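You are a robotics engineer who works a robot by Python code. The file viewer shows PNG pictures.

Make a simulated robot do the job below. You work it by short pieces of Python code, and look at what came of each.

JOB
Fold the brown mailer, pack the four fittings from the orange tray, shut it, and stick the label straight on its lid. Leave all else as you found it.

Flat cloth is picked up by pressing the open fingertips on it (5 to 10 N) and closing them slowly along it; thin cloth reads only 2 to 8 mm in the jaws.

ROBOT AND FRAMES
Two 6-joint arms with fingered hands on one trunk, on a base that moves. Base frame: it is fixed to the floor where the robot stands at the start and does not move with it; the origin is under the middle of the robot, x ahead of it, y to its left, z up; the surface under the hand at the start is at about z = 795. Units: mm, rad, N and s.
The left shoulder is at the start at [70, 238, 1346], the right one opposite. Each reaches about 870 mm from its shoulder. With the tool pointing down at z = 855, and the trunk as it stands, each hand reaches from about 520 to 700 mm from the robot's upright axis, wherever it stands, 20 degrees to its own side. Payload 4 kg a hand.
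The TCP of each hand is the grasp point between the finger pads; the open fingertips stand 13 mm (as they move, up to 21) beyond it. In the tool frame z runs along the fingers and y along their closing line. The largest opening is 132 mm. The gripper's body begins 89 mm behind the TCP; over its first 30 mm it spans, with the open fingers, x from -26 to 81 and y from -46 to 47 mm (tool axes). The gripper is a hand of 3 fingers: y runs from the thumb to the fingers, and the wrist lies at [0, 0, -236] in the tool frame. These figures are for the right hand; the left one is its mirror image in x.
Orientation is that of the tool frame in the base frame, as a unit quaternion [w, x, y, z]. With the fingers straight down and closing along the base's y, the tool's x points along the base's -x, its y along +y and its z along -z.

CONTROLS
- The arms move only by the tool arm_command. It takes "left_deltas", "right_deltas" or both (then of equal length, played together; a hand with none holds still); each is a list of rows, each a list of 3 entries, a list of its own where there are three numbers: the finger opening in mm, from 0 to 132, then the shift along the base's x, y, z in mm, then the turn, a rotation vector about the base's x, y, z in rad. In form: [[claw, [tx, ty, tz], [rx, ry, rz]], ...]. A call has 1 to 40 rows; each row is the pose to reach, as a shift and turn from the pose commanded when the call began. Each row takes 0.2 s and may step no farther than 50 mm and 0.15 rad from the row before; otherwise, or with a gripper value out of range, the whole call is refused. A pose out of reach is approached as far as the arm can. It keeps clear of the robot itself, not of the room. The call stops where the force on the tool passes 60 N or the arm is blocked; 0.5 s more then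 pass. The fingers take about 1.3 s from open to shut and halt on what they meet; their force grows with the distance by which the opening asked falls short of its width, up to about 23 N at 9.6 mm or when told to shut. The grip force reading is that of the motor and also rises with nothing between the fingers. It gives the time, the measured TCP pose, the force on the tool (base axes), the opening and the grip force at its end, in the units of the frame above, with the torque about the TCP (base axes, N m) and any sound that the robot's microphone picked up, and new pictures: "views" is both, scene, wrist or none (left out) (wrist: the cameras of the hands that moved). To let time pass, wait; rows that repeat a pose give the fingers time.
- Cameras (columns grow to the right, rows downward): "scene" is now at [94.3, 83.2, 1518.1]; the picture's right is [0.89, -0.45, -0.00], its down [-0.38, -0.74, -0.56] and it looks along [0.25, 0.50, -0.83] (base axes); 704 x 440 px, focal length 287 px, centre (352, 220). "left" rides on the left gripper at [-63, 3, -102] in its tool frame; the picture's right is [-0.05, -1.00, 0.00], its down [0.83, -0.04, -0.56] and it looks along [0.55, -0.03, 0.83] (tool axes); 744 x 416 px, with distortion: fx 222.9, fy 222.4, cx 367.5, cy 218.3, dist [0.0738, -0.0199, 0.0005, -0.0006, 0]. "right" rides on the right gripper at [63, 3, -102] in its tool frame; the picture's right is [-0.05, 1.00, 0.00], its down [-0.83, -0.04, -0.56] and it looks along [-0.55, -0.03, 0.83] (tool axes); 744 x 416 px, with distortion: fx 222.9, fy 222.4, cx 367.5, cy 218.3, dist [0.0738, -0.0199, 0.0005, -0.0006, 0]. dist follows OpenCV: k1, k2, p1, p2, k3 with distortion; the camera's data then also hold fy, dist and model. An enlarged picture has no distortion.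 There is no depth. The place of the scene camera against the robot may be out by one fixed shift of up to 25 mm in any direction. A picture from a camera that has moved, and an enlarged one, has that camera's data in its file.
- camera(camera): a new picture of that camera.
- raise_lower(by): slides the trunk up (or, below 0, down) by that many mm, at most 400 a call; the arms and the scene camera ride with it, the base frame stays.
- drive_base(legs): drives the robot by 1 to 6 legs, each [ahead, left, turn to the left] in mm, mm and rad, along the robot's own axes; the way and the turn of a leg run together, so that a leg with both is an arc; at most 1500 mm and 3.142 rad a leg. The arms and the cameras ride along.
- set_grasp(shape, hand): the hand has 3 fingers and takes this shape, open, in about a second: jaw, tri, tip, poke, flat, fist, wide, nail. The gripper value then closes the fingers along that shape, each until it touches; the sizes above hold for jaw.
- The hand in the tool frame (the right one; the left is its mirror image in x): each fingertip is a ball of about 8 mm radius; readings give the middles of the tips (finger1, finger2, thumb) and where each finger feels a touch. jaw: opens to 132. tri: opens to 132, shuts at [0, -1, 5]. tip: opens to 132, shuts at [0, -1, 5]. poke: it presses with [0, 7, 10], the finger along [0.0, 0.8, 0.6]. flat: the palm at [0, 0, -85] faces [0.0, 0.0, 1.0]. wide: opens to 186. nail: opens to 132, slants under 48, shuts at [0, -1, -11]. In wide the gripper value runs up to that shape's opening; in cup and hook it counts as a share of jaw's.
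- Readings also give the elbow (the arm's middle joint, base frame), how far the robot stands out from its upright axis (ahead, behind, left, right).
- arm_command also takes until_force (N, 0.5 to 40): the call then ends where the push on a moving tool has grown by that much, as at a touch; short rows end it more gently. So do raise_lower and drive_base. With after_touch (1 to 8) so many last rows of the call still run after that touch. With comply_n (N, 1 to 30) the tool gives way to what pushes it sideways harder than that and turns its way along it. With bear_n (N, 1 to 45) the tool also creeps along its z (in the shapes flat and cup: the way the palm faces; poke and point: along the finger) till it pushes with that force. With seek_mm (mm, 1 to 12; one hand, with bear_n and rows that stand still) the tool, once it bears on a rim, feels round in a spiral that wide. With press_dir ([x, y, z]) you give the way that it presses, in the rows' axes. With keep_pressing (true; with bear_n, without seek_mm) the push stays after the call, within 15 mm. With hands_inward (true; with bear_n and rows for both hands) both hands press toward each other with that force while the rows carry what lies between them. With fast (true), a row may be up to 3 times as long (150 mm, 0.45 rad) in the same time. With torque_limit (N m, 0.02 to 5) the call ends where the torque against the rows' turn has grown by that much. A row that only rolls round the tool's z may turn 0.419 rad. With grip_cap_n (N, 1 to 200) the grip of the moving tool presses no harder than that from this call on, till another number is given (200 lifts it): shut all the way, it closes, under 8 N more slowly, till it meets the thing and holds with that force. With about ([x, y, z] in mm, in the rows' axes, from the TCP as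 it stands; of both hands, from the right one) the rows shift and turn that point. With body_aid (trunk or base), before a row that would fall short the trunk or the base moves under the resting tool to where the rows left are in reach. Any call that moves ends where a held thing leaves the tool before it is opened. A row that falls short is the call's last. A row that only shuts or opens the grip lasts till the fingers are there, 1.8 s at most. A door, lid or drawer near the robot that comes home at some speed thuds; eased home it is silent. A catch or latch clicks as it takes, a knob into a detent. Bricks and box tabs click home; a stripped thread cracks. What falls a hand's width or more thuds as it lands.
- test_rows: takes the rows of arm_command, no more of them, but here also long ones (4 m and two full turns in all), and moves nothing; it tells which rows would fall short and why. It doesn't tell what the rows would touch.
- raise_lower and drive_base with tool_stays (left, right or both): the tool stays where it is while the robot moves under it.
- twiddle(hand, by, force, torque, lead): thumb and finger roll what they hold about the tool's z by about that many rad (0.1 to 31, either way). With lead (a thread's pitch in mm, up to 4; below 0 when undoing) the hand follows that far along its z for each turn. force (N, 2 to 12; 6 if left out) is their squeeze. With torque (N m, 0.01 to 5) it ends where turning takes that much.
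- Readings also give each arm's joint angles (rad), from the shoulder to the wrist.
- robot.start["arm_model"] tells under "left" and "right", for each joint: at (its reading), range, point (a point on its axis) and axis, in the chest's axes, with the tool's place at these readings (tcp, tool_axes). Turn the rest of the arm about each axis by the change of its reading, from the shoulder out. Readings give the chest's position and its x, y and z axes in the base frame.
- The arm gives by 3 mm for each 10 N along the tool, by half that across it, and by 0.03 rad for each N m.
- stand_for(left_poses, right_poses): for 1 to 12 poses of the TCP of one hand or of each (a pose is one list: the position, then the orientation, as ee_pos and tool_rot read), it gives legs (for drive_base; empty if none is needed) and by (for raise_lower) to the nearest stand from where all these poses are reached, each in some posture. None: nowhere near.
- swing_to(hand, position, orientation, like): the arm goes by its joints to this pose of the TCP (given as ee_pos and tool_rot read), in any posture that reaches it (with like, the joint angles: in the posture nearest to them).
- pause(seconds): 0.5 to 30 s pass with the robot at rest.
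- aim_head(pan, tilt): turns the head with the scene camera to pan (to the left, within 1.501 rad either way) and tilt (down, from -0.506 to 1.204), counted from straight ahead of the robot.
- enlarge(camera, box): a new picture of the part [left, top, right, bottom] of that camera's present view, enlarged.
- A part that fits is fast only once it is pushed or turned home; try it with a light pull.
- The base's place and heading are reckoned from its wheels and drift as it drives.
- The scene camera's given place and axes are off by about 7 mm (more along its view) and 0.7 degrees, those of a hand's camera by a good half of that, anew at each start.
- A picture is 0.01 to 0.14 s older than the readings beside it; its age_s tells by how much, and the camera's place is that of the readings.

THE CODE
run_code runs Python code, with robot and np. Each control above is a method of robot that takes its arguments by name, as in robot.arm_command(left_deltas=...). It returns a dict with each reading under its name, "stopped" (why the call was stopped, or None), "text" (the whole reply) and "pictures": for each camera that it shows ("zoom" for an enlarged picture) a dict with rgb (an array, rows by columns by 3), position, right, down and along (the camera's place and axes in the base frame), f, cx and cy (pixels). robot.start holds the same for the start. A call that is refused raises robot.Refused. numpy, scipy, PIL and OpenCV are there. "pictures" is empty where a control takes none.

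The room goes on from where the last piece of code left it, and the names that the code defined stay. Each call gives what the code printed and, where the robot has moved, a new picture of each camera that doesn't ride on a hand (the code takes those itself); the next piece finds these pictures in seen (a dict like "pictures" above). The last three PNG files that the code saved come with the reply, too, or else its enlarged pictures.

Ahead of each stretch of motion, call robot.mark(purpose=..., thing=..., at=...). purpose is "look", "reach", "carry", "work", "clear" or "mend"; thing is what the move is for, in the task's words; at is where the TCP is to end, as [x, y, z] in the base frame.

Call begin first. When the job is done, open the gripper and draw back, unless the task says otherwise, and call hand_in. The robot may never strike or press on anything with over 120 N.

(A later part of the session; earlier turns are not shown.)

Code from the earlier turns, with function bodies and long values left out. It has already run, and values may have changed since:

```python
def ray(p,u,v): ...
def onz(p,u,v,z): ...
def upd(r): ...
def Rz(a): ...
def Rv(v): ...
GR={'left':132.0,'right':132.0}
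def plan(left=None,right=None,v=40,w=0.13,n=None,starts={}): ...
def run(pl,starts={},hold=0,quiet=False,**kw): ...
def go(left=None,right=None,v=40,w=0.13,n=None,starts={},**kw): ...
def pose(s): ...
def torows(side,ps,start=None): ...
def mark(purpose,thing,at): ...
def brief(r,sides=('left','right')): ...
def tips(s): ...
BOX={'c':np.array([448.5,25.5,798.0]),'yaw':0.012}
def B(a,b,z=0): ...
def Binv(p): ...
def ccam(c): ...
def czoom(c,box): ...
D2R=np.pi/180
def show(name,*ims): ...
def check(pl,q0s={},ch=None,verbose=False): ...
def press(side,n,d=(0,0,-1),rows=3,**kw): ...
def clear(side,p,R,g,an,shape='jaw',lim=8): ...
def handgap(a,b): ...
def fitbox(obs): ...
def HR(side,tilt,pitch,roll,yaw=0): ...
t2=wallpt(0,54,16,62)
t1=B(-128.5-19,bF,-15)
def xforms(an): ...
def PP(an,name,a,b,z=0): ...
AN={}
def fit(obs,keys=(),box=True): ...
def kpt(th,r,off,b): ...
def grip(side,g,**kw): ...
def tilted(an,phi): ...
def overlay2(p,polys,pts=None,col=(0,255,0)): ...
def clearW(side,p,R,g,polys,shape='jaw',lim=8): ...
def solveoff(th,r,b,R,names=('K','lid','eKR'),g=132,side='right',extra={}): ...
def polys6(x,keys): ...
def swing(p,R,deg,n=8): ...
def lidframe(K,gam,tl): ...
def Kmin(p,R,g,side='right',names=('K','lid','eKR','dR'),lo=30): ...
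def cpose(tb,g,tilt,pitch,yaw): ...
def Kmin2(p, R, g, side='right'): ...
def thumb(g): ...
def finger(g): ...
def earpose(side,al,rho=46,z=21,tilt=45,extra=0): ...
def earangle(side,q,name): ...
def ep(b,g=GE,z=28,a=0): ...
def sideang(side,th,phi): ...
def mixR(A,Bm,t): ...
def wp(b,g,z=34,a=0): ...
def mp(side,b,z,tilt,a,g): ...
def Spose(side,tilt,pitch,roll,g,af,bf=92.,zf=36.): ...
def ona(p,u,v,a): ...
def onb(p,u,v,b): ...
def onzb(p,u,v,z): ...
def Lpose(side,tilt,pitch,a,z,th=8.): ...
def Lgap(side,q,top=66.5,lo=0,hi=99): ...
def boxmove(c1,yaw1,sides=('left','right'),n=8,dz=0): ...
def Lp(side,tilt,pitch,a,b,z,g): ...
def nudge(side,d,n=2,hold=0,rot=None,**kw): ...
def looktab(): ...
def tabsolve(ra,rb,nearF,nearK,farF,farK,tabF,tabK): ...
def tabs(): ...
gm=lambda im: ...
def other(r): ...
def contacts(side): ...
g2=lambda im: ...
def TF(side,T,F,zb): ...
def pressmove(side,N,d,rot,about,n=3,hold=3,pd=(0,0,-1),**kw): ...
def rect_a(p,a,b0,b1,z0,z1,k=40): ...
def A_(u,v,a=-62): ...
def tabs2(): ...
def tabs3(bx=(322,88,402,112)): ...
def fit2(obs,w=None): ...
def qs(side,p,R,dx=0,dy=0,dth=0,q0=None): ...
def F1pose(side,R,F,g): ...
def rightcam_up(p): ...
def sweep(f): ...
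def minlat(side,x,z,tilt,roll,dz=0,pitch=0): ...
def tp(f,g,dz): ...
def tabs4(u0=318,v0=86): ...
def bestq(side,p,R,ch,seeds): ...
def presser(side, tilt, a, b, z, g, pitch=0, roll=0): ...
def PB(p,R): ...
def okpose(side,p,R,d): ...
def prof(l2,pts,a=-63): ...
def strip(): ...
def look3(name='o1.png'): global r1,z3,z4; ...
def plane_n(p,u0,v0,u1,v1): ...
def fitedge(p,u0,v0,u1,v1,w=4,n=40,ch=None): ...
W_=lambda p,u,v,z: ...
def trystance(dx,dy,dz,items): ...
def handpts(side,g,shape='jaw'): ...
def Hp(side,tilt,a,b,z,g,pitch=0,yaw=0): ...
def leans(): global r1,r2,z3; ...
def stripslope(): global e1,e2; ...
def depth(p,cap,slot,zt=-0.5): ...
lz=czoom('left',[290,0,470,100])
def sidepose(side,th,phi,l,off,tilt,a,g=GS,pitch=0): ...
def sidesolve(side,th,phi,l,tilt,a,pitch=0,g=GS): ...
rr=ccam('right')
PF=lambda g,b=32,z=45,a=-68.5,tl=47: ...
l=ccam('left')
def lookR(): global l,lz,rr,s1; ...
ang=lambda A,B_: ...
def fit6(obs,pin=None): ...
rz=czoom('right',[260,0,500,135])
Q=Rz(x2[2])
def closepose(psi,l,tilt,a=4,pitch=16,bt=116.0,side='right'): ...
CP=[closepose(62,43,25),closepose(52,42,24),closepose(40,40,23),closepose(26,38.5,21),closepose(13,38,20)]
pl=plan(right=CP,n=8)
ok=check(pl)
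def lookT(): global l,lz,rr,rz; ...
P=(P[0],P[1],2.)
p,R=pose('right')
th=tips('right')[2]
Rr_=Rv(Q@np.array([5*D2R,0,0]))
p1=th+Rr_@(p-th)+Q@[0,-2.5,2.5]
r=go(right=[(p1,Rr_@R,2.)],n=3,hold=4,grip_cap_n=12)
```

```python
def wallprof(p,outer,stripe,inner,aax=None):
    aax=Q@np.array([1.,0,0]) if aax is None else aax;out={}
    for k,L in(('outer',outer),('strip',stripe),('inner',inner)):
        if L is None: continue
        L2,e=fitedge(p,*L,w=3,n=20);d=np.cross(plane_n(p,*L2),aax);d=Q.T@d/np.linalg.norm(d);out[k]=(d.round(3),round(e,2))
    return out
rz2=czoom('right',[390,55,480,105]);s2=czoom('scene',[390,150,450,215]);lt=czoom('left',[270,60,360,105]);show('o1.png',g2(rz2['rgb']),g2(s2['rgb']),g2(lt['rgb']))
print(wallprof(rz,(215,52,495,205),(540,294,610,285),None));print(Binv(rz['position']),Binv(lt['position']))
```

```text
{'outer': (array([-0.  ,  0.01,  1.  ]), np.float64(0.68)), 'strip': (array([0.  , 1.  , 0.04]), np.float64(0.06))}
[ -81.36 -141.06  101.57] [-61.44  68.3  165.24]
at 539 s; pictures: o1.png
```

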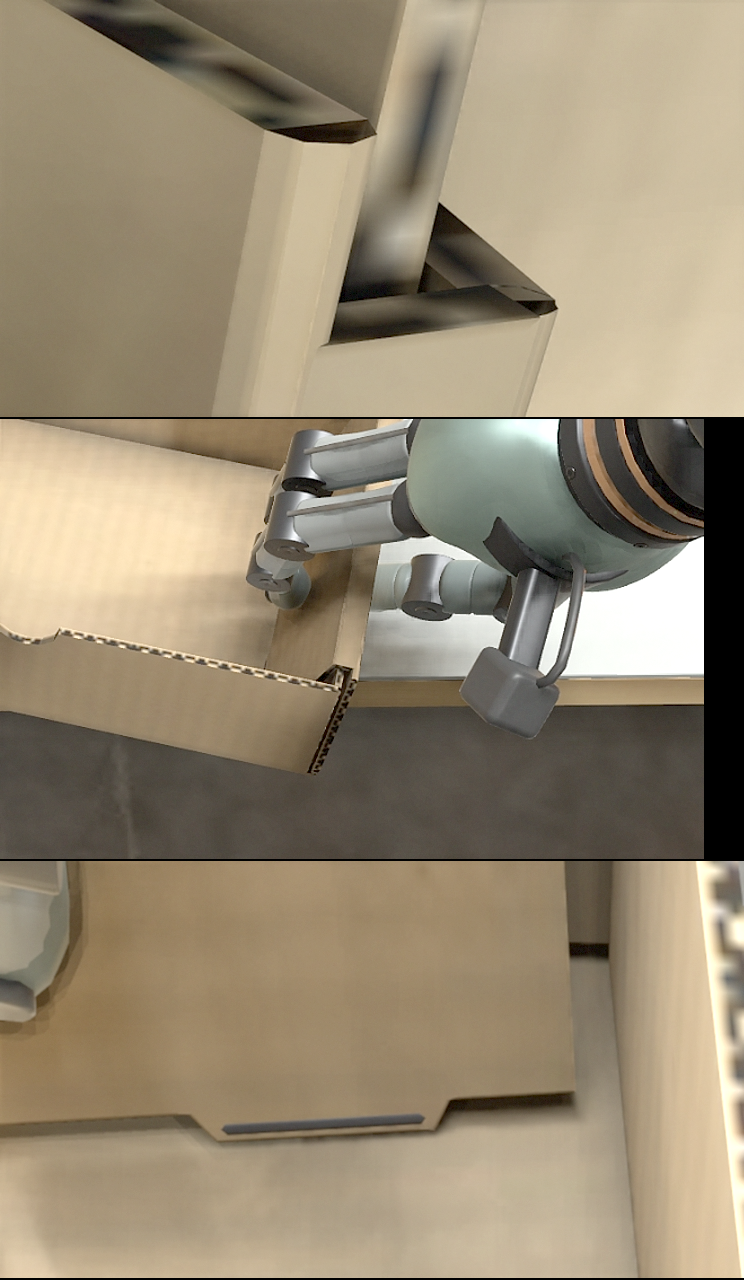

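```python
p,R=pose('right');p1=p+Q@[0,-1.5,7]
mark('work','right side wall tabs',p1)
r=go(right=[(p1,R,2.)],n=4,hold=4,grip_cap_n=7);other(r);lookT();print([Binv(t).round(1) for t in tips('right')]);contacts('right')
```

```text
right 4 rows; err 0.0 margins [1.39 0.35 0.77 2.57 0.39 1.7 ] body 0.104 jump 0.02 q_end [ 0.25 -0.05  0.    1.75  0.29 -1.61 -1.29]
t 540.8 stopped: None
  left [299.3 149.7 847.9] F [ 1.3 -2.7  0.4] M [-0.03 -0.03  0.06] w 0.0 gf 17.6
  right [333.3  -4.4 831. ] F [-1.6  3.9 -1.5] M [-0.09  0.04  0.04] w 21.4 gf 6.9
  > left_mean force: [1.85, -3.27, 0.95]
  > left_touch: [[-11.8, 2.2, 5.9], [11.4, 2.1, 6.1], [0.2, -1.8, 2.6]]
  > right_mean force: [-2.04, 3.36, -1.12]
  > right_touch: [[11.8, 14.2, 4.7], [-10.7, 12.8, 4.0], [-0.1, -7.9, 4.3]]
[]
[array([ -9.9, -87.1,  33.4]), array([ 15. , -89.8,  40.1]), array([   4.2, -121. ,   26.1])]
[[11.8, 14.2, 4.7], [-10.7, 12.8, 4.0], [-0.1, -7.9, 4.3]]
[ -8.6 -93.5  31.4] n [ 0.18 -0.94 -0.29] 6.9
[ 13.  -95.6  37.6] n [-0.3  -0.87 -0.38] 6.7
[   4.7 -114.1   26.1] n [ 0.07  1.   -0.01] 6.9
at 541 s; pictures: scene, o2.png
```

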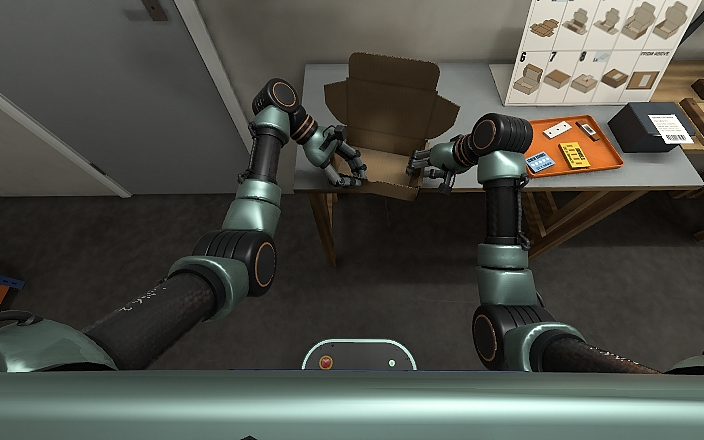

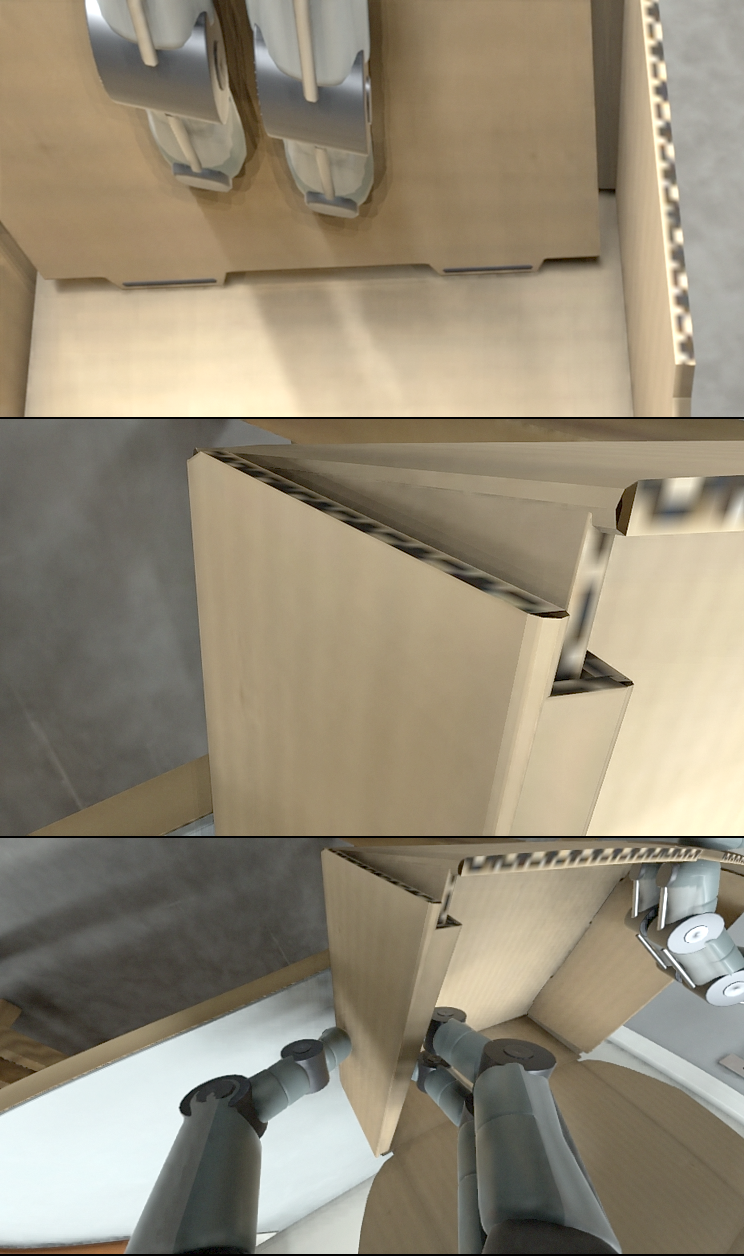

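```python
for d in[(0,0,0),(0,20,0),(-25,15,0),(0,0,60),(0,20,60)]:
    print(d,[(tl,pt,trystance(*d,[('right',[closepose(14,40,tl,pitch=pt,bt=118)])])[1]) for tl,pt in((10,8),(6,8),(2,6),(-4,6),(6,2))],trystance(*d,[('left',[pose('left')+(0,)])])[:3])
print(okpose('right',*closepose(14,40,6,pitch=6,bt=118)[:2],(0,0,0))[:300])
print(pose('left')[1].round(2),HR('left',47,0,0).round(2))
```

```text
(0, 0, 0) [(10, 8, -0.031), (6, 8, -0.07), (2, 6, -0.084), (-4, 6, -0.129), (6, 2, -0.01)] [0.0, 0.097, 0.11]
(0, 20, 0) [(10, 8, 0.025), (6, 8, -0.015), (2, 6, -0.033), (-4, 6, -0.083), (6, 2, 0.04)] [0.0, 0.06, 0.13]
(-25, 15, 0) [(10, 8, 0.049), (6, 8, 0.014), (2, 6, 0.0), (-4, 6, -0.042), (6, 2, 0.068)] [0.0, 0.115, 0.18]
(0, 0, 60) [(10, 8, -0.022), (6, 8, -0.057), (2, 6, -0.069), (-4, 6, -0.109), (6, 2, -0.001)] [0.0, 0.115, 0.25]
(0, 20, 60) [(10, 8, 0.028), (6, 8, -0.008), (2, 6, -0.023), (-4, 6, -0.067), (6, 2, 0.044)] [0.0, 0.082, 0.24]
right hand would fall short: row 1 (row 1: the arm would meet the robot's body; short by 2.0 mm and 0.07 rad; the last pose is in reach with the trunk moved by 100.0 mm; with body_aid the robot looks for a place from which the rows are in reach)
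right fingertips at the last pose, as now bent (base f
[[ 0.27  0.92 -0.28]
 [ 0.63 -0.38 -0.68]
 [-0.73  0.   -0.68]] [[ 0.17  0.97 -0.18]
 [ 0.66 -0.24 -0.71]
 [-0.73  0.   -0.68]]
at 541 s; pictures: scene
```

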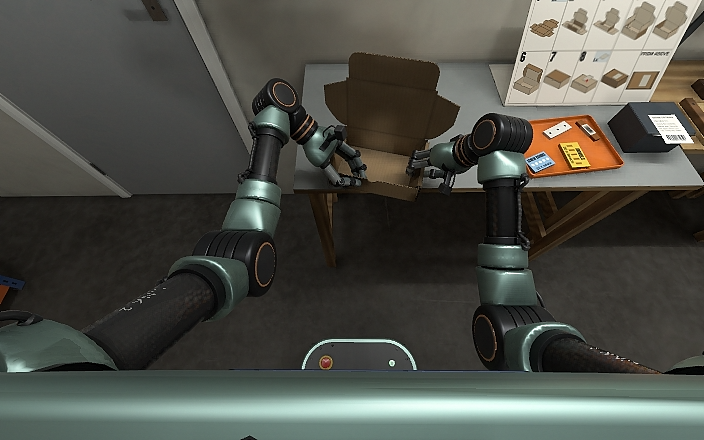

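```python
def hangles(side):
    R=Q.T@pose(side)[1];z=R[:,2];s=1 if side=='right' else -1
    return dict(tilt=np.degrees(np.arcsin(s*z[1])).round(1),pitch=np.degrees(np.arctan2(z[0],-z[2])).round(1),y=R[:,1].round(2))
print(hangles('right'),hangles('left'))
BOX['c']=BOX['c']+Q@np.array([-1,-4,0])
c1=BOX['c'][:2]+[32,-18];y1=-0.225
bm=boxmove(c1,y1,('left','right'),6)
L=[];Rr=[]
for i,(a_,b_) in enumerate(zip(bm['left'],bm['right'])):
    f=(i+1)/6;L.append((a_[0],Rz(0.12*f)@a_[1],a_[2]));Rr.append((b_[0]+[0,0,-5*max(0,f*3-2)],b_[1],b_[2]))
pl=plan(left=L,right=Rr,n=6);ok=check(pl)
mark('carry','mailer',Rr[-1][0])
if ok:
    r=run(pl,grip_cap_n=12);other(r);BOX['c']=np.r_[c1,798];BOX['yaw']=y1;Q=Rz(y1)
    lookT();s1=czoom('scene',[320,90,540,230]);show('o1.png',g2(s1['rgb']));contacts('right');contacts('left')
```

```text
{'tilt': np.float64(24.3), 'pitch': np.float64(16.3), 'y': array([-0.09,  0.91,  0.4 ])} {'tilt': np.float64(46.5), 'pitch': np.float64(-8.7), 'y': array([ 0.99, -0.15,  0.  ])}
left 6 rows; err 0.0 margins [1.75 0.25 1.02 2.15 0.13 2.89] body 0.089 jump 0.04 q_end [ 0.63 -0.15  0.    1.05  0.71 -1.77 -0.03]
right 6 rows; err 0.0 margins [1.41 0.36 0.79 2.5  0.4  1.68] body 0.122 jump 0.04 q_end [ 0.35  0.01  0.    1.59  0.37 -1.56 -1.32]
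t 542.5 stopped: None
  left [329.2 132.  846.7] F [ 1.3 -4.1 -0.8] M [-0.01 -0.04  0.  ] w 0.0 gf 11.2
  right [367.7 -21.  826.4] F [-2.   4.1  1.7] M [-0.04  0.05  0.07] w 18.5 gf 11.8
  > left_touch: [[-10.9, 0.8, 5.1], [12.1, 3.2, 5.5], [-0.1, -1.1, 2.9]]
  > right_touch: [[12.6, 13.2, 3.8], [-10.5, 12.5, 4.2], [-0.1, -7.1, 5.0]]
[]
[[12.6, 13.2, 3.8], [-10.5, 12.5, 4.2], [-0.1, -7.1, 5.0]]
[ -8.8 -88.9  27.1] n [-0.15 -0.95 -0.27] 6.9
[ 13.6 -90.1  32.7] n [-0.21 -0.92 -0.33] 6.0
[   5.5 -107.2   21.2] n [ 0.02  1.   -0.02] 6.5
[[-10.9, 0.8, 5.1], [12.1, 3.2, 5.5], [-0.1, -1.1, 2.9]]
[-67.7  26.5  53.2] n [-0.97  0.15 -0.18] 6.6
[-64.7  41.8  36.1] n [-0.98  0.2  -0.06] 4.6
[-69.3  35.5  46.8] n [0.98 0.04 0.18] 7.0
at 542 s; pictures: scene, o2.png, o1.png
```

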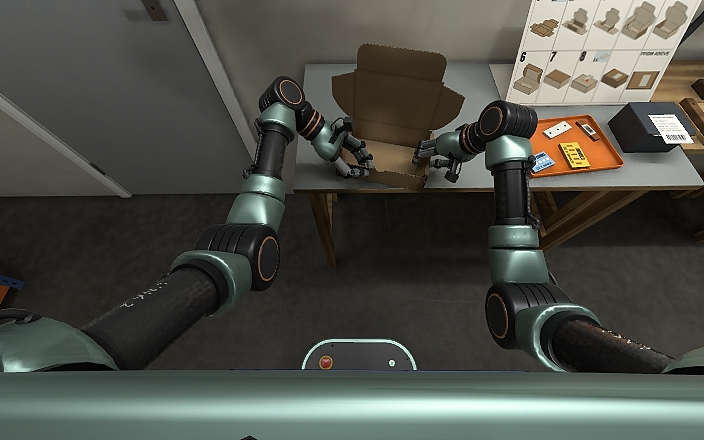

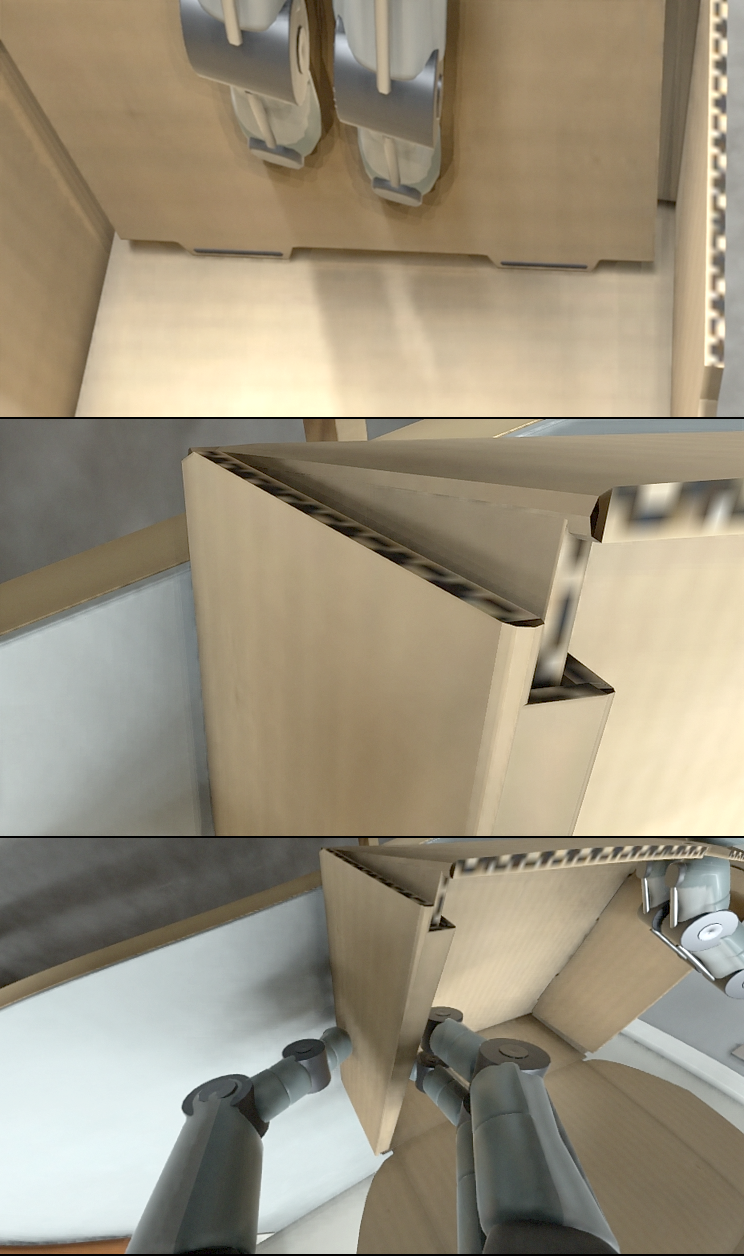

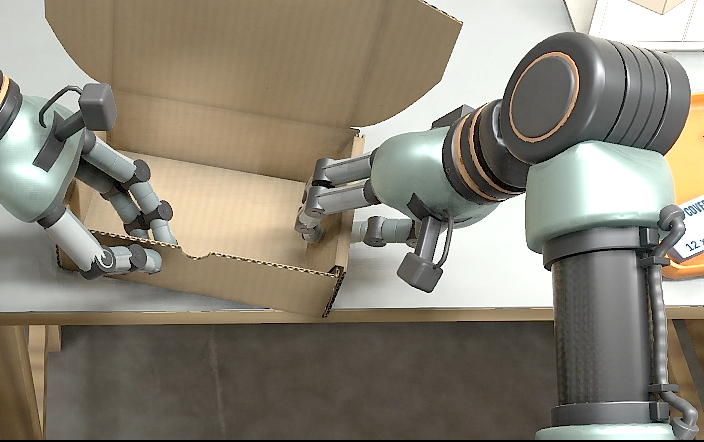

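```python
BOX['c']=BOX['c']+Q@np.array([0,2.5,0])
CP=[closepose(15.5,37,22,pitch=15,a=2,bt=116.5),closepose(15.5,39.5,14,pitch=12,a=1,bt=116.5),closepose(15.5,42,6,pitch=8,a=0,bt=116.5)]
print(Binv(pose('right')[0]))
for P in CP: print(Binv(P[0]).round(1),round(P[2],1),Binv(P[0]+P[1]@thumb(P[2])).round(1),clear('right',*P,dict(AN,oR=90,sR=88,iR=77),lim=25).get('lid'))
GR['right']=21.;pl=plan(right=CP,n=5);ok=check(pl)
t=robot.test_rows(right_deltas=torows('right',pl['right']))['text'];print(t[:150])
mark('work','right side wall of the mailer',CP[-1][0])
if ok and t.startswith('every'):
    r=run(pl,hold=1,grip_cap_n=12);other(r);lookT();print([Binv(t).round(1) for t in tips('right')]);contacts('right')
```

```text
[   3.5  -105.36   28.4 ]
[   2.6 -100.5   28.2] 20.5 [   5.5 -116.8   17.4] None
[  0.9 -99.5  28.4] 19.5 [   2.7 -116.7   19.9] None
[ -0.4 -98.5  28.6] 19.3 [   0.4 -116.6   22.4] None
right 5 rows; err 0.0 margins [1.53 0.23 0.94 2.59 0.24 1.66] body 0.029 jump 0.11 q_end [ 0.5  -0.18  0.    1.42 -0.1  -1.76 -1.31]
every row is in reach
right fingertips at the last pose, as now bent (base frame): [[358.0, 493.0, 823.0], [381.0, 490.0, 826.0], [369.0, 459.0, 824.0
t 544.1 stopped: None
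  left [328.3 133.7 846.6] F [-0.2  1.3 -0.8] M [ 0.02 -0.08  0.01] w 0.0 gf 11.9
  right [365.  -16.5 827.9] F [ 0.2 -0.2  0. ] M [ 0.06 -0.    0.01] w 18.4 gf 1.6
  > left_touch: [[-10.9, 0.7, 5.3], [12.2, 2.7, 6.2], [-0.4, -1.4, 3.0]]
  > right_touch: [[12.2, 12.0, 5.3], [-11.3, 10.3, 6.7], [-0.5, -8.9, 3.8]]
[]
[array([-11.7, -82.9,  25.9]), array([ 12.4, -84.4,  27.3]), array([   0.8, -117.8,   23.7])]
[[12.2, 12.0, 5.3], [-11.3, 10.3, 6.7], [-0.5, -8.9, 3.8]]
[-11.7 -89.1  24.2] n [ 0.01 -0.97 -0.26] 6.5
[ 11.8 -90.7  26. ] n [-0.08 -0.98 -0.19] 6.5
[   1.  -110.1   25.3] n [0.02 0.98 0.2 ] 7.8
at 544 s; pictures: scene, o2.png
```

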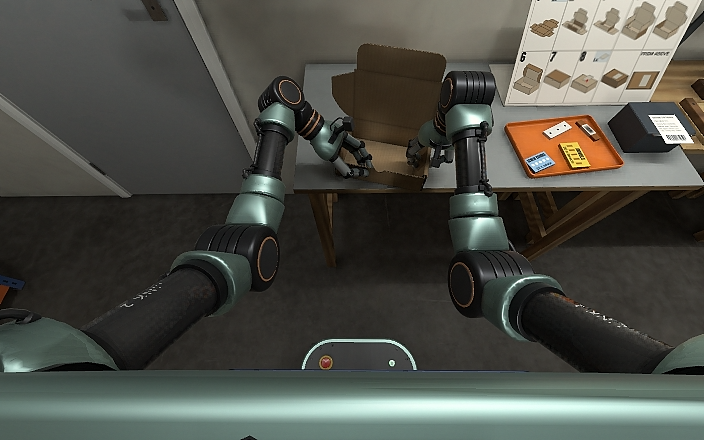

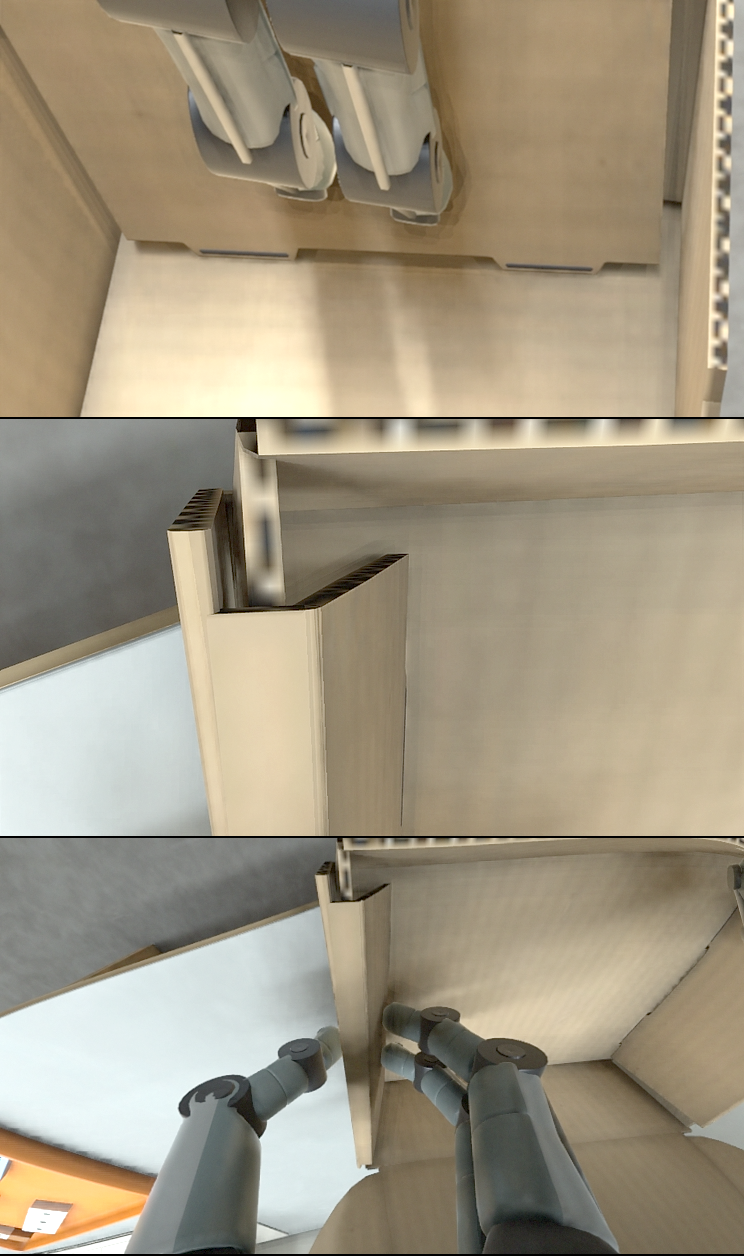

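```python
p,R=pose('right');th=tips('right')[2]+Q@[0,7.5,0];g0=18.4;L=[]
for f in np.linspace(0,1,7)[1:]:
    Rr_=Rv(Q@np.array([14*D2R*f,0,0]));g=g0+(7-g0)*f;Rn=Rr_@R
    L.append((th+Q@[0,-7.5+1.0*f,0]-Rn@(R.T@(tips('right')[2]-p)+np.array([0,(g0-g)/2,0])),Rn,g-5*min(1,2*f)))
GR['right']=18.
mark('work','right side wall tabs',L[-1][0])
pl=plan(right=L,n=6);ok=check(pl)
r=run(pl,hold=4,grip_cap_n=11);other(r);lookT();print([Binv(t).round(1) for t in tips('right')]);contacts('right')
```

```text
right 6 rows; err 0.0 margins [1.59 0.26 1.01 2.57 0.24 1.69] body 0.056 jump 0.06 q_end [ 0.44 -0.02  0.    1.5   0.29 -1.71 -1.26]
t 546.2 stopped: None
  left [329.6 133.9 846.5] F [-0.9 -1.8  2.5] M [-0.05 -0.07  0.  ] w 0.0 gf 12.1
  right [364.6 -22.4 829.2] F [-0.6  1.1 -1.5] M [-0.07  0.01  0.03] w 17.2 gf 11.2
  > left_mean force: [0.36, -1.05, 2.08]
  > left_touch: [[-11.1, 0.9, 5.6], [11.2, 3.2, 5.6], [0.2, -1.1, 2.7]]
  > right_mean force: [-0.47, 0.85, -1.48]
  > right_touch: [[12.0, 12.3, 4.4], [-10.8, 12.3, 5.7], [-0.1, -6.4, 3.9]]
[]
[array([-10.7, -88.3,  31.8]), array([ 13.5, -89.3,  34.2]), array([   1.2, -118.1,   25.9])]
[[12.0, 12.3, 4.4], [-10.8, 12.3, 5.7], [-0.1, -6.4, 3.9]]
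[-10.6 -94.   29.7] n [ 0.02 -0.93 -0.35] 6.1
[ 12.1 -94.3  31.5] n [-0.24 -0.86 -0.46] 5.9
[   1.6 -112.1   25.4] n [ 0.06  1.   -0.07] 6.0
at 547 s; pictures: scene, o2.png
```

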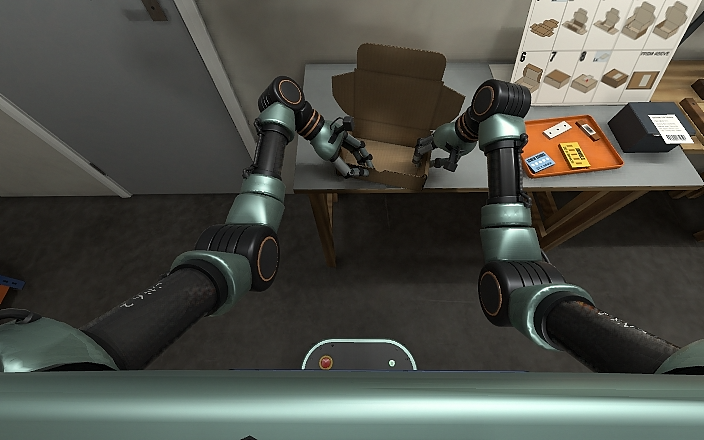

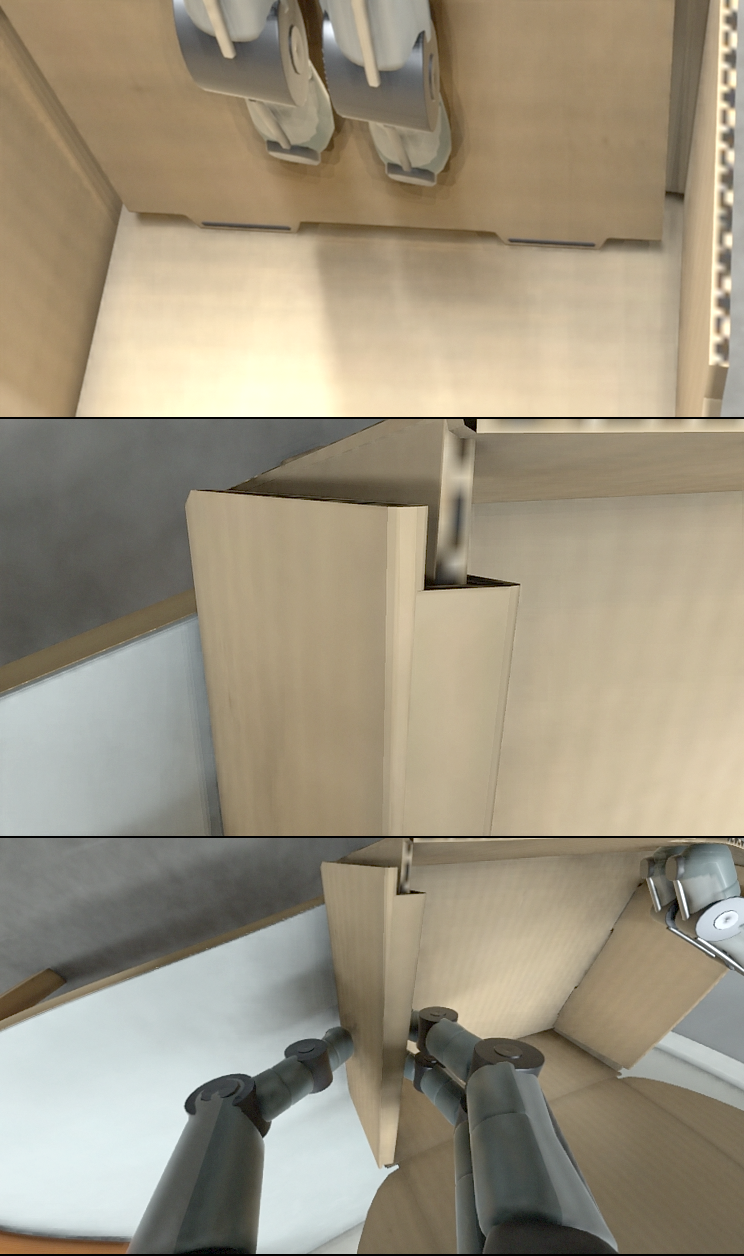

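```python
mark('work','right side wall tabs',pose('right')[0])
r=upd(robot.arm_command(right_deltas=[[0.,[0,0,0],[0,0,0]]]*7,grip_cap_n=200));GR['right']=0.;brief(r);other(r);lookT();contacts('right')
```

```text
t 548.2 stopped: None
  left [328.8 133.6 847.9] F [-0.1  0.5  2.7] M [-0.01 -0.05 -0.01] w 0.0 gf 12.2
  right [364.7 -22.9 829.4] F [ 0.1 -1.8 -1.6] M [-0.07 -0.01  0.02] w 13.4 gf 23.4
  > left_mean force: [-0.05, 0.38, 2.74]
  > left_touch: [[-10.7, 1.3, 5.8], [11.6, 3.6, 6.5], [0.7, -1.4, 3.9]]
  > right_mean force: [0.27, -0.93, -1.6]
  > right_touch: [[11.3, 7.0, 1.9], [-11.9, 6.8, 2.2], [0.2, -3.2, 3.1]]
[]
[[11.3, 7.0, 1.9], [-11.9, 6.8, 2.2], [0.2, -3.2, 3.1]]
[ -10.  -100.3   30.5] n [ 0.06 -0.99  0.14] 5.7
[  13.  -101.2   33.2] n [-0.09 -0.99  0.05] 5.9
[   1.3 -109.9   27.4] n [-0.02  1.    0.05] 6.7
at 548 s; pictures: scene, o2.png
```

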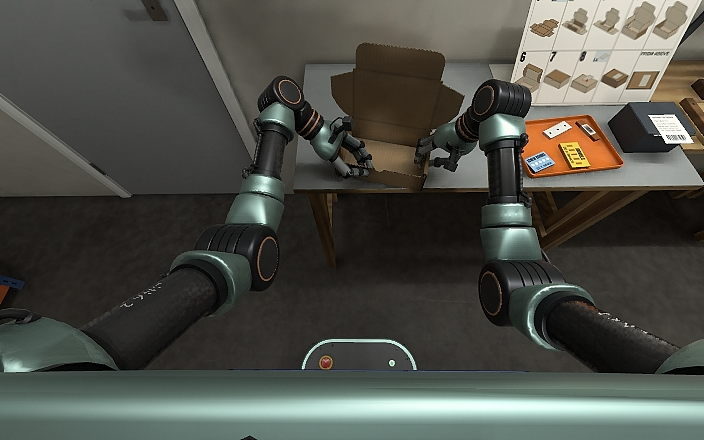

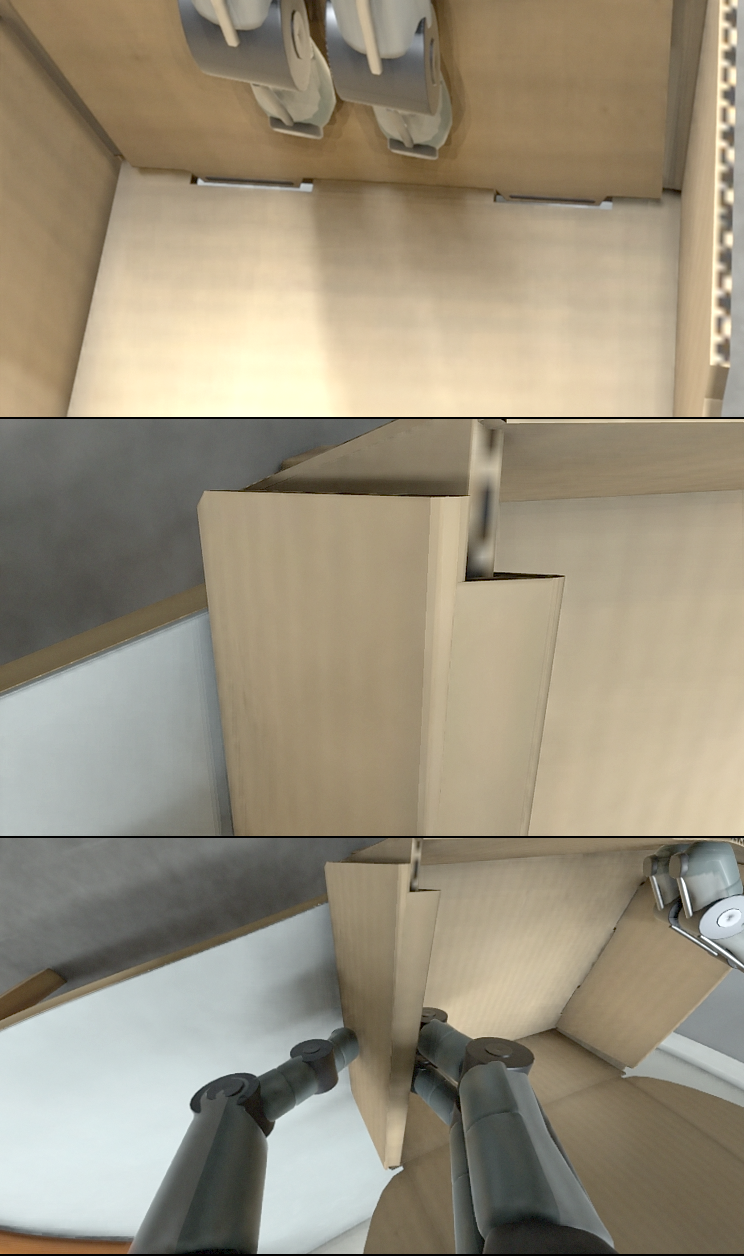

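```python
def lookS():
    global t1,t2,rz
    t1=czoom('left',[215,50,275,84]);t2=czoom('left',[300,50,360,84]);rz=czoom('right',[330,0,480,100]);show('o1.png',g2(t1['rgb']),g2(t2['rgb']),g2(rz['rgb']))
lookS();import shutil;shutil.copy('o1.png','o2.png')
mid=(tips('right')[:2].mean(0)+tips('right')[2])/2
mark('work','right side wall tabs',pose('right')[0]-[0,0,5])
r=pressmove('right',18,[0,0,0],[-12*D2R,0,0],mid,n=5,hold=3);contacts('right');print(hangles('right'));lookS()
```

```text
t 550.0 stopped: None
  left [327.5 133.8 847.5] F [ 2.2 -0.4 -0.3] M [-0.02 -0.06  0.02] w 0.0 gf 12.3
  right [365.4 -19.6 823.1] F [-3.6 -1.5 18.1] M [ 0.08 -0.03  0.03] w 13.9 gf 23.2
  > left_mean force: [1.14, 0.73, -1.18]
  > left_touch: [[-11.2, 0.9, 6.0], [12.3, 3.1, 6.0], [0.2, -0.6, 2.9]]
  > right_mean force: [-3.41, -2.98, 17.87]
  > right_touch: [[12.1, 6.9, 2.5], [-11.6, 6.9, 1.8], [0.2, -3.6, 1.6]]
  > heard: click, click
['heard: click, click']
[[12.1, 6.9, 2.5], [-11.6, 6.9, 1.8], [0.2, -3.6, 1.6]]
[-10.7 -97.2  21.8] n [ 0.04 -0.99 -0.1 ] 5.1
[ 12.6 -97.5  26.1] n [-0.15 -0.99 -0.07] 5.4
[   1.1 -107.8   23. ] n [-0.05  1.    0.07] 6.0
{'tilt': np.float64(8.1), 'pitch': np.float64(8.8), 'y': array([-0.01,  0.99,  0.14])}
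at 550 s; pictures: scene, o2.png, o1.png
```

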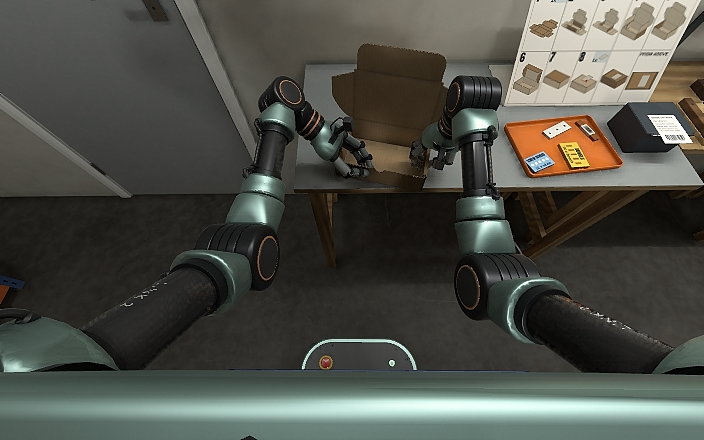

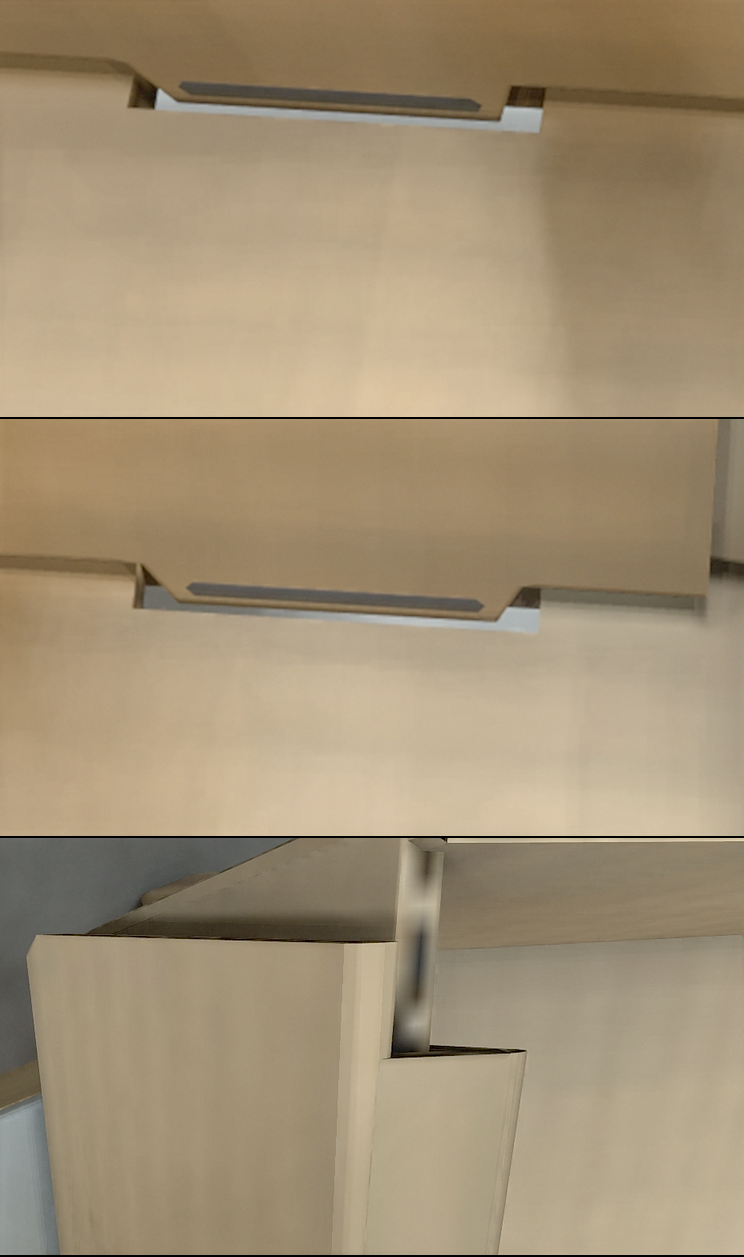

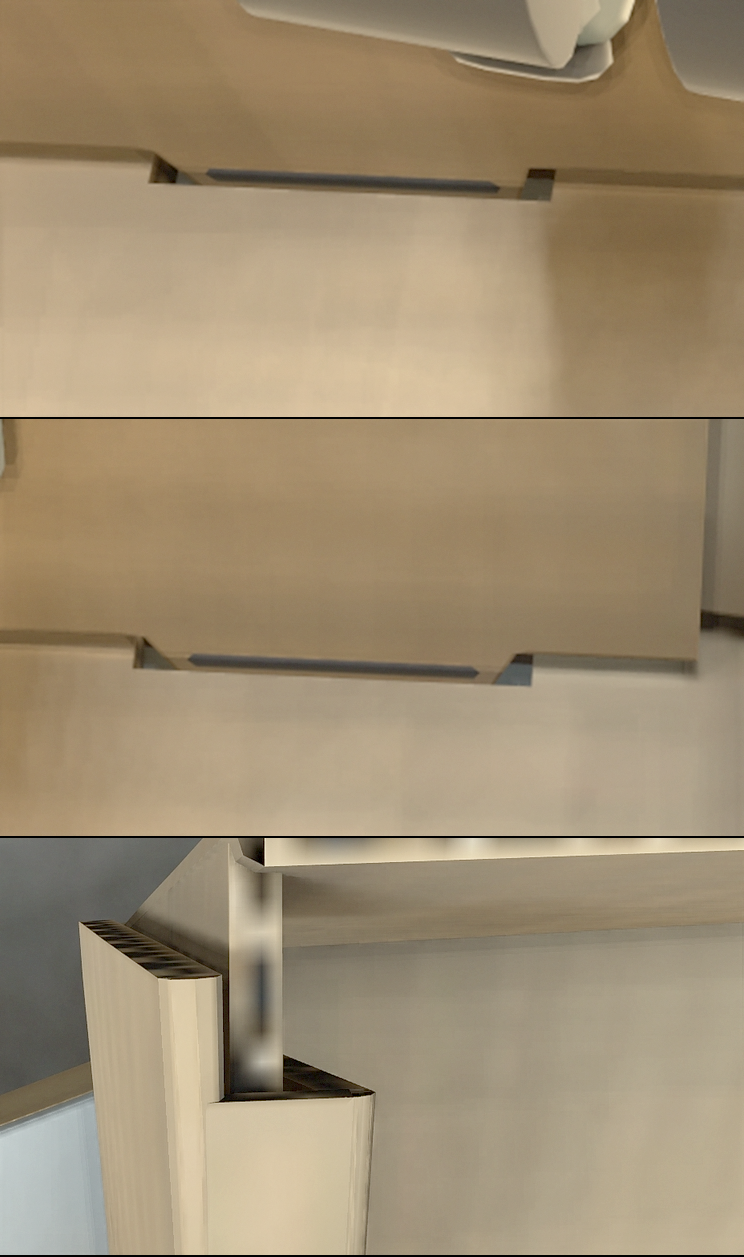

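```python
r=press('right',30,rows=6);other(r);r=press('right',2,rows=5);other(r)
AN.update(oR=90,sR=84,iR=96,eKR=90,eFR=90,F=87,K=86)
ty=czoom('scene',[495,105,635,190]);po=czoom('scene',[495,0,704,115]);pr=czoom('scene',[600,90,704,160]);show('o1.png',ty['rgb']);show('o2.png',po['rgb']);show('o3.png',pr['rgb'])
```

```text
t 551.4 stopped: None
  left [326.9 133.2 848.7] F [ 1.3 -1.2 -1.8] M [ 0.01 -0.08  0.  ] w 0.0 gf 11.3
  right [365.3 -23.1 821.5] F [-7.7 -3.1 28.9] M [ 0.07 -0.02  0.  ] w 15.3 gf 22.6
  > left_mean force: [2.49, 0.07, -1.5]
  > left_touch: [[-11.4, 1.6, 6.2], [11.8, 2.9, 6.0], [0.1, -0.8, 2.4]]
  > right_mean force: [-5.75, -4.58, 26.51]
  > right_touch: [[11.3, 6.9, 2.0], [-11.6, 7.9, 2.1], [0.1, -2.0, 0.6]]
[]
t 552.6 stopped: None
  left [328.1 134.2 847.5] F [ 0.1  1.3 -1.4] M [ 0.04 -0.03  0.02] w 0.0 gf 12.3
  right [364.7 -19.9 823.4] F [-0.7 -1.6  2.6] M [ 0.01 -0.01 -0.02] w 13.8 gf 23.2
  > left_mean force: [-0.59, 1.15, -0.97]
  > left_touch: [[-10.7, 1.1, 4.6], [12.1, 2.3, 5.9], [0.5, -0.5, 3.0]]
  > right_mean force: [-1.23, -3.26, 9.77]
  > right_touch: [[12.0, 7.2, 3.6], [-11.1, 7.0, 3.4], [-0.6, -2.5, 1.4]]
[]
at 553 s; pictures: scene, o1.png, o2.png, o3.png
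```

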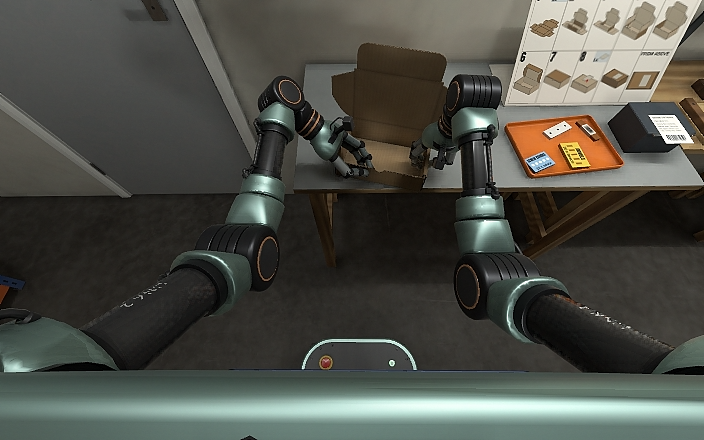

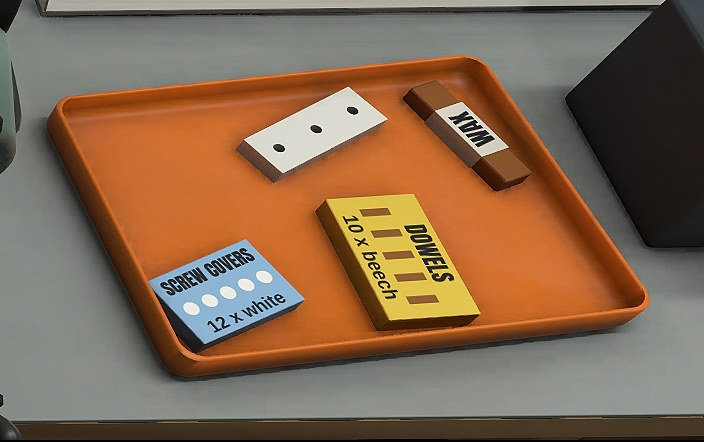

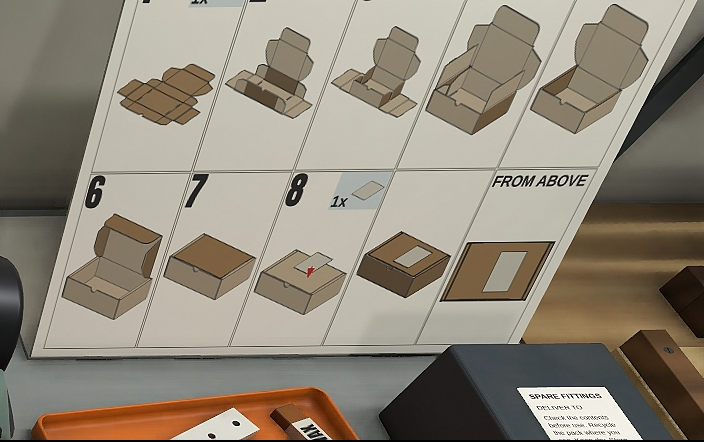

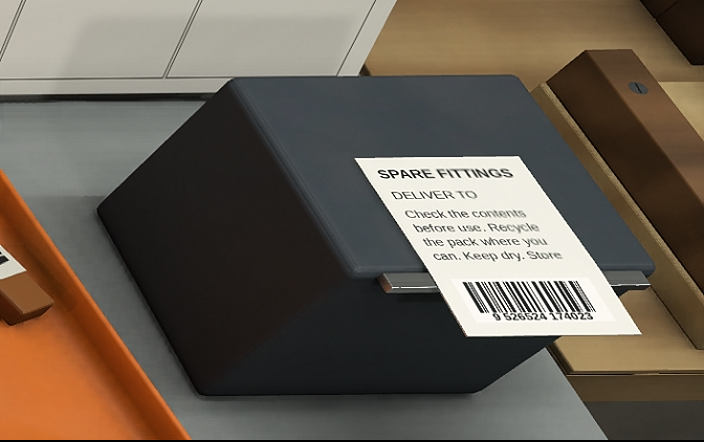

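```python
ZF=798.
def height(p,bot,top,zf=ZF):
    X=onz(p,*bot,zf);o,d=ray(p,*top);t=(X[:2]-o[:2])@d[:2]/(d[:2]@d[:2]);return (o+t*d)[2]-zf
def item(p,tops,h):
    P=np.array([onz(p,u,v,ZF+h) for u,v in tops]);c=P.mean(0);e1=(P[1]-P[0]+P[2]-P[3])/2;e2=(P[3]-P[0]+P[2]-P[1])/2
    if np.linalg.norm(e1)<np.linalg.norm(e2): e1,e2=e2,e1
    ang=np.arctan2(e1[1],e1[0]);ang=(ang+np.pi/2)%np.pi-np.pi/2
    return dict(c=c.round(1),L=np.linalg.norm(e1).round(1),W=np.linalg.norm(e2).round(1),h=round(h,1),ang=round(np.degrees(ang),1))
print(height(ty,(316,212),(327,200)),height(ty,(377,331),(389,321)),height(ty,(236,150),(245,139)),height(ty,(274,183),(282,174)),height(ty,(402,100),(411,91)),height(ty,(496,191),(507,184)),height(ty,(193,354),(203,346)))
IT=dict(blue=item(ty,[(150,281),(245,240),(305,299),(203,346)],10),yellow=item(ty,[(327,200),(412,194),(481,313),(389,321)],12),white=item(ty,[(245,139),(349,86),(388,119),(282,174)],10),wax=item(ty,[(411,91),(436,80),(531,171),(507,184)],10))
for k,v in IT.items(): print(k,v)
print([onz(ty,u,v,812).round(0) for u,v in((57,103),(480,56),(649,300),(180,363))])
print([onz(pr,u,v,796).round(0) for u,v in((97,211),(198,395),(472,393))],height(pr,(198,395),(350,275),796))
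```

```text
9.26735901277209 8.615503296254701 8.325134708109545 6.960322166606261 6.873073102559374 6.408733015581674 7.605195775469269
blue {'c': array([ 382.2, -317.2,  808. ]), 'L': np.float64(64.9), 'W': np.float64(43.2), 'h': 10, 'ang': np.float64(-64.3)}
yellow {'c': array([ 403.6, -412.9,  810. ]), 'L': np.float64(78.8), 'W': np.float64(47.4), 'h': 12, 'ang': np.float64(4.7)}
white {'c': array([ 492.7, -398.9,  808. ]), 'L': np.float64(80.1), 'W': np.float64(27.8), 'h': 10, 'ang': np.float64(-60.6)}
wax {'c': array([ 491.6, -482.3,  808. ]), 'L': np.float64(72.2), 'W': np.float64(18.7), 'h': 10, 'ang': np.float64(22.2)}
[array([ 508., -259.,  812.]), array([ 543., -504.,  812.]), array([ 374., -526.,  812.]), array([ 335., -278.,  812.])]
[array([ 527., -557.,  796.]), array([ 421., -558.,  796.]), array([ 422., -675.,  796.])] 70.54006102497374
at 553 s; pictures: none, as the robot has not moved
```

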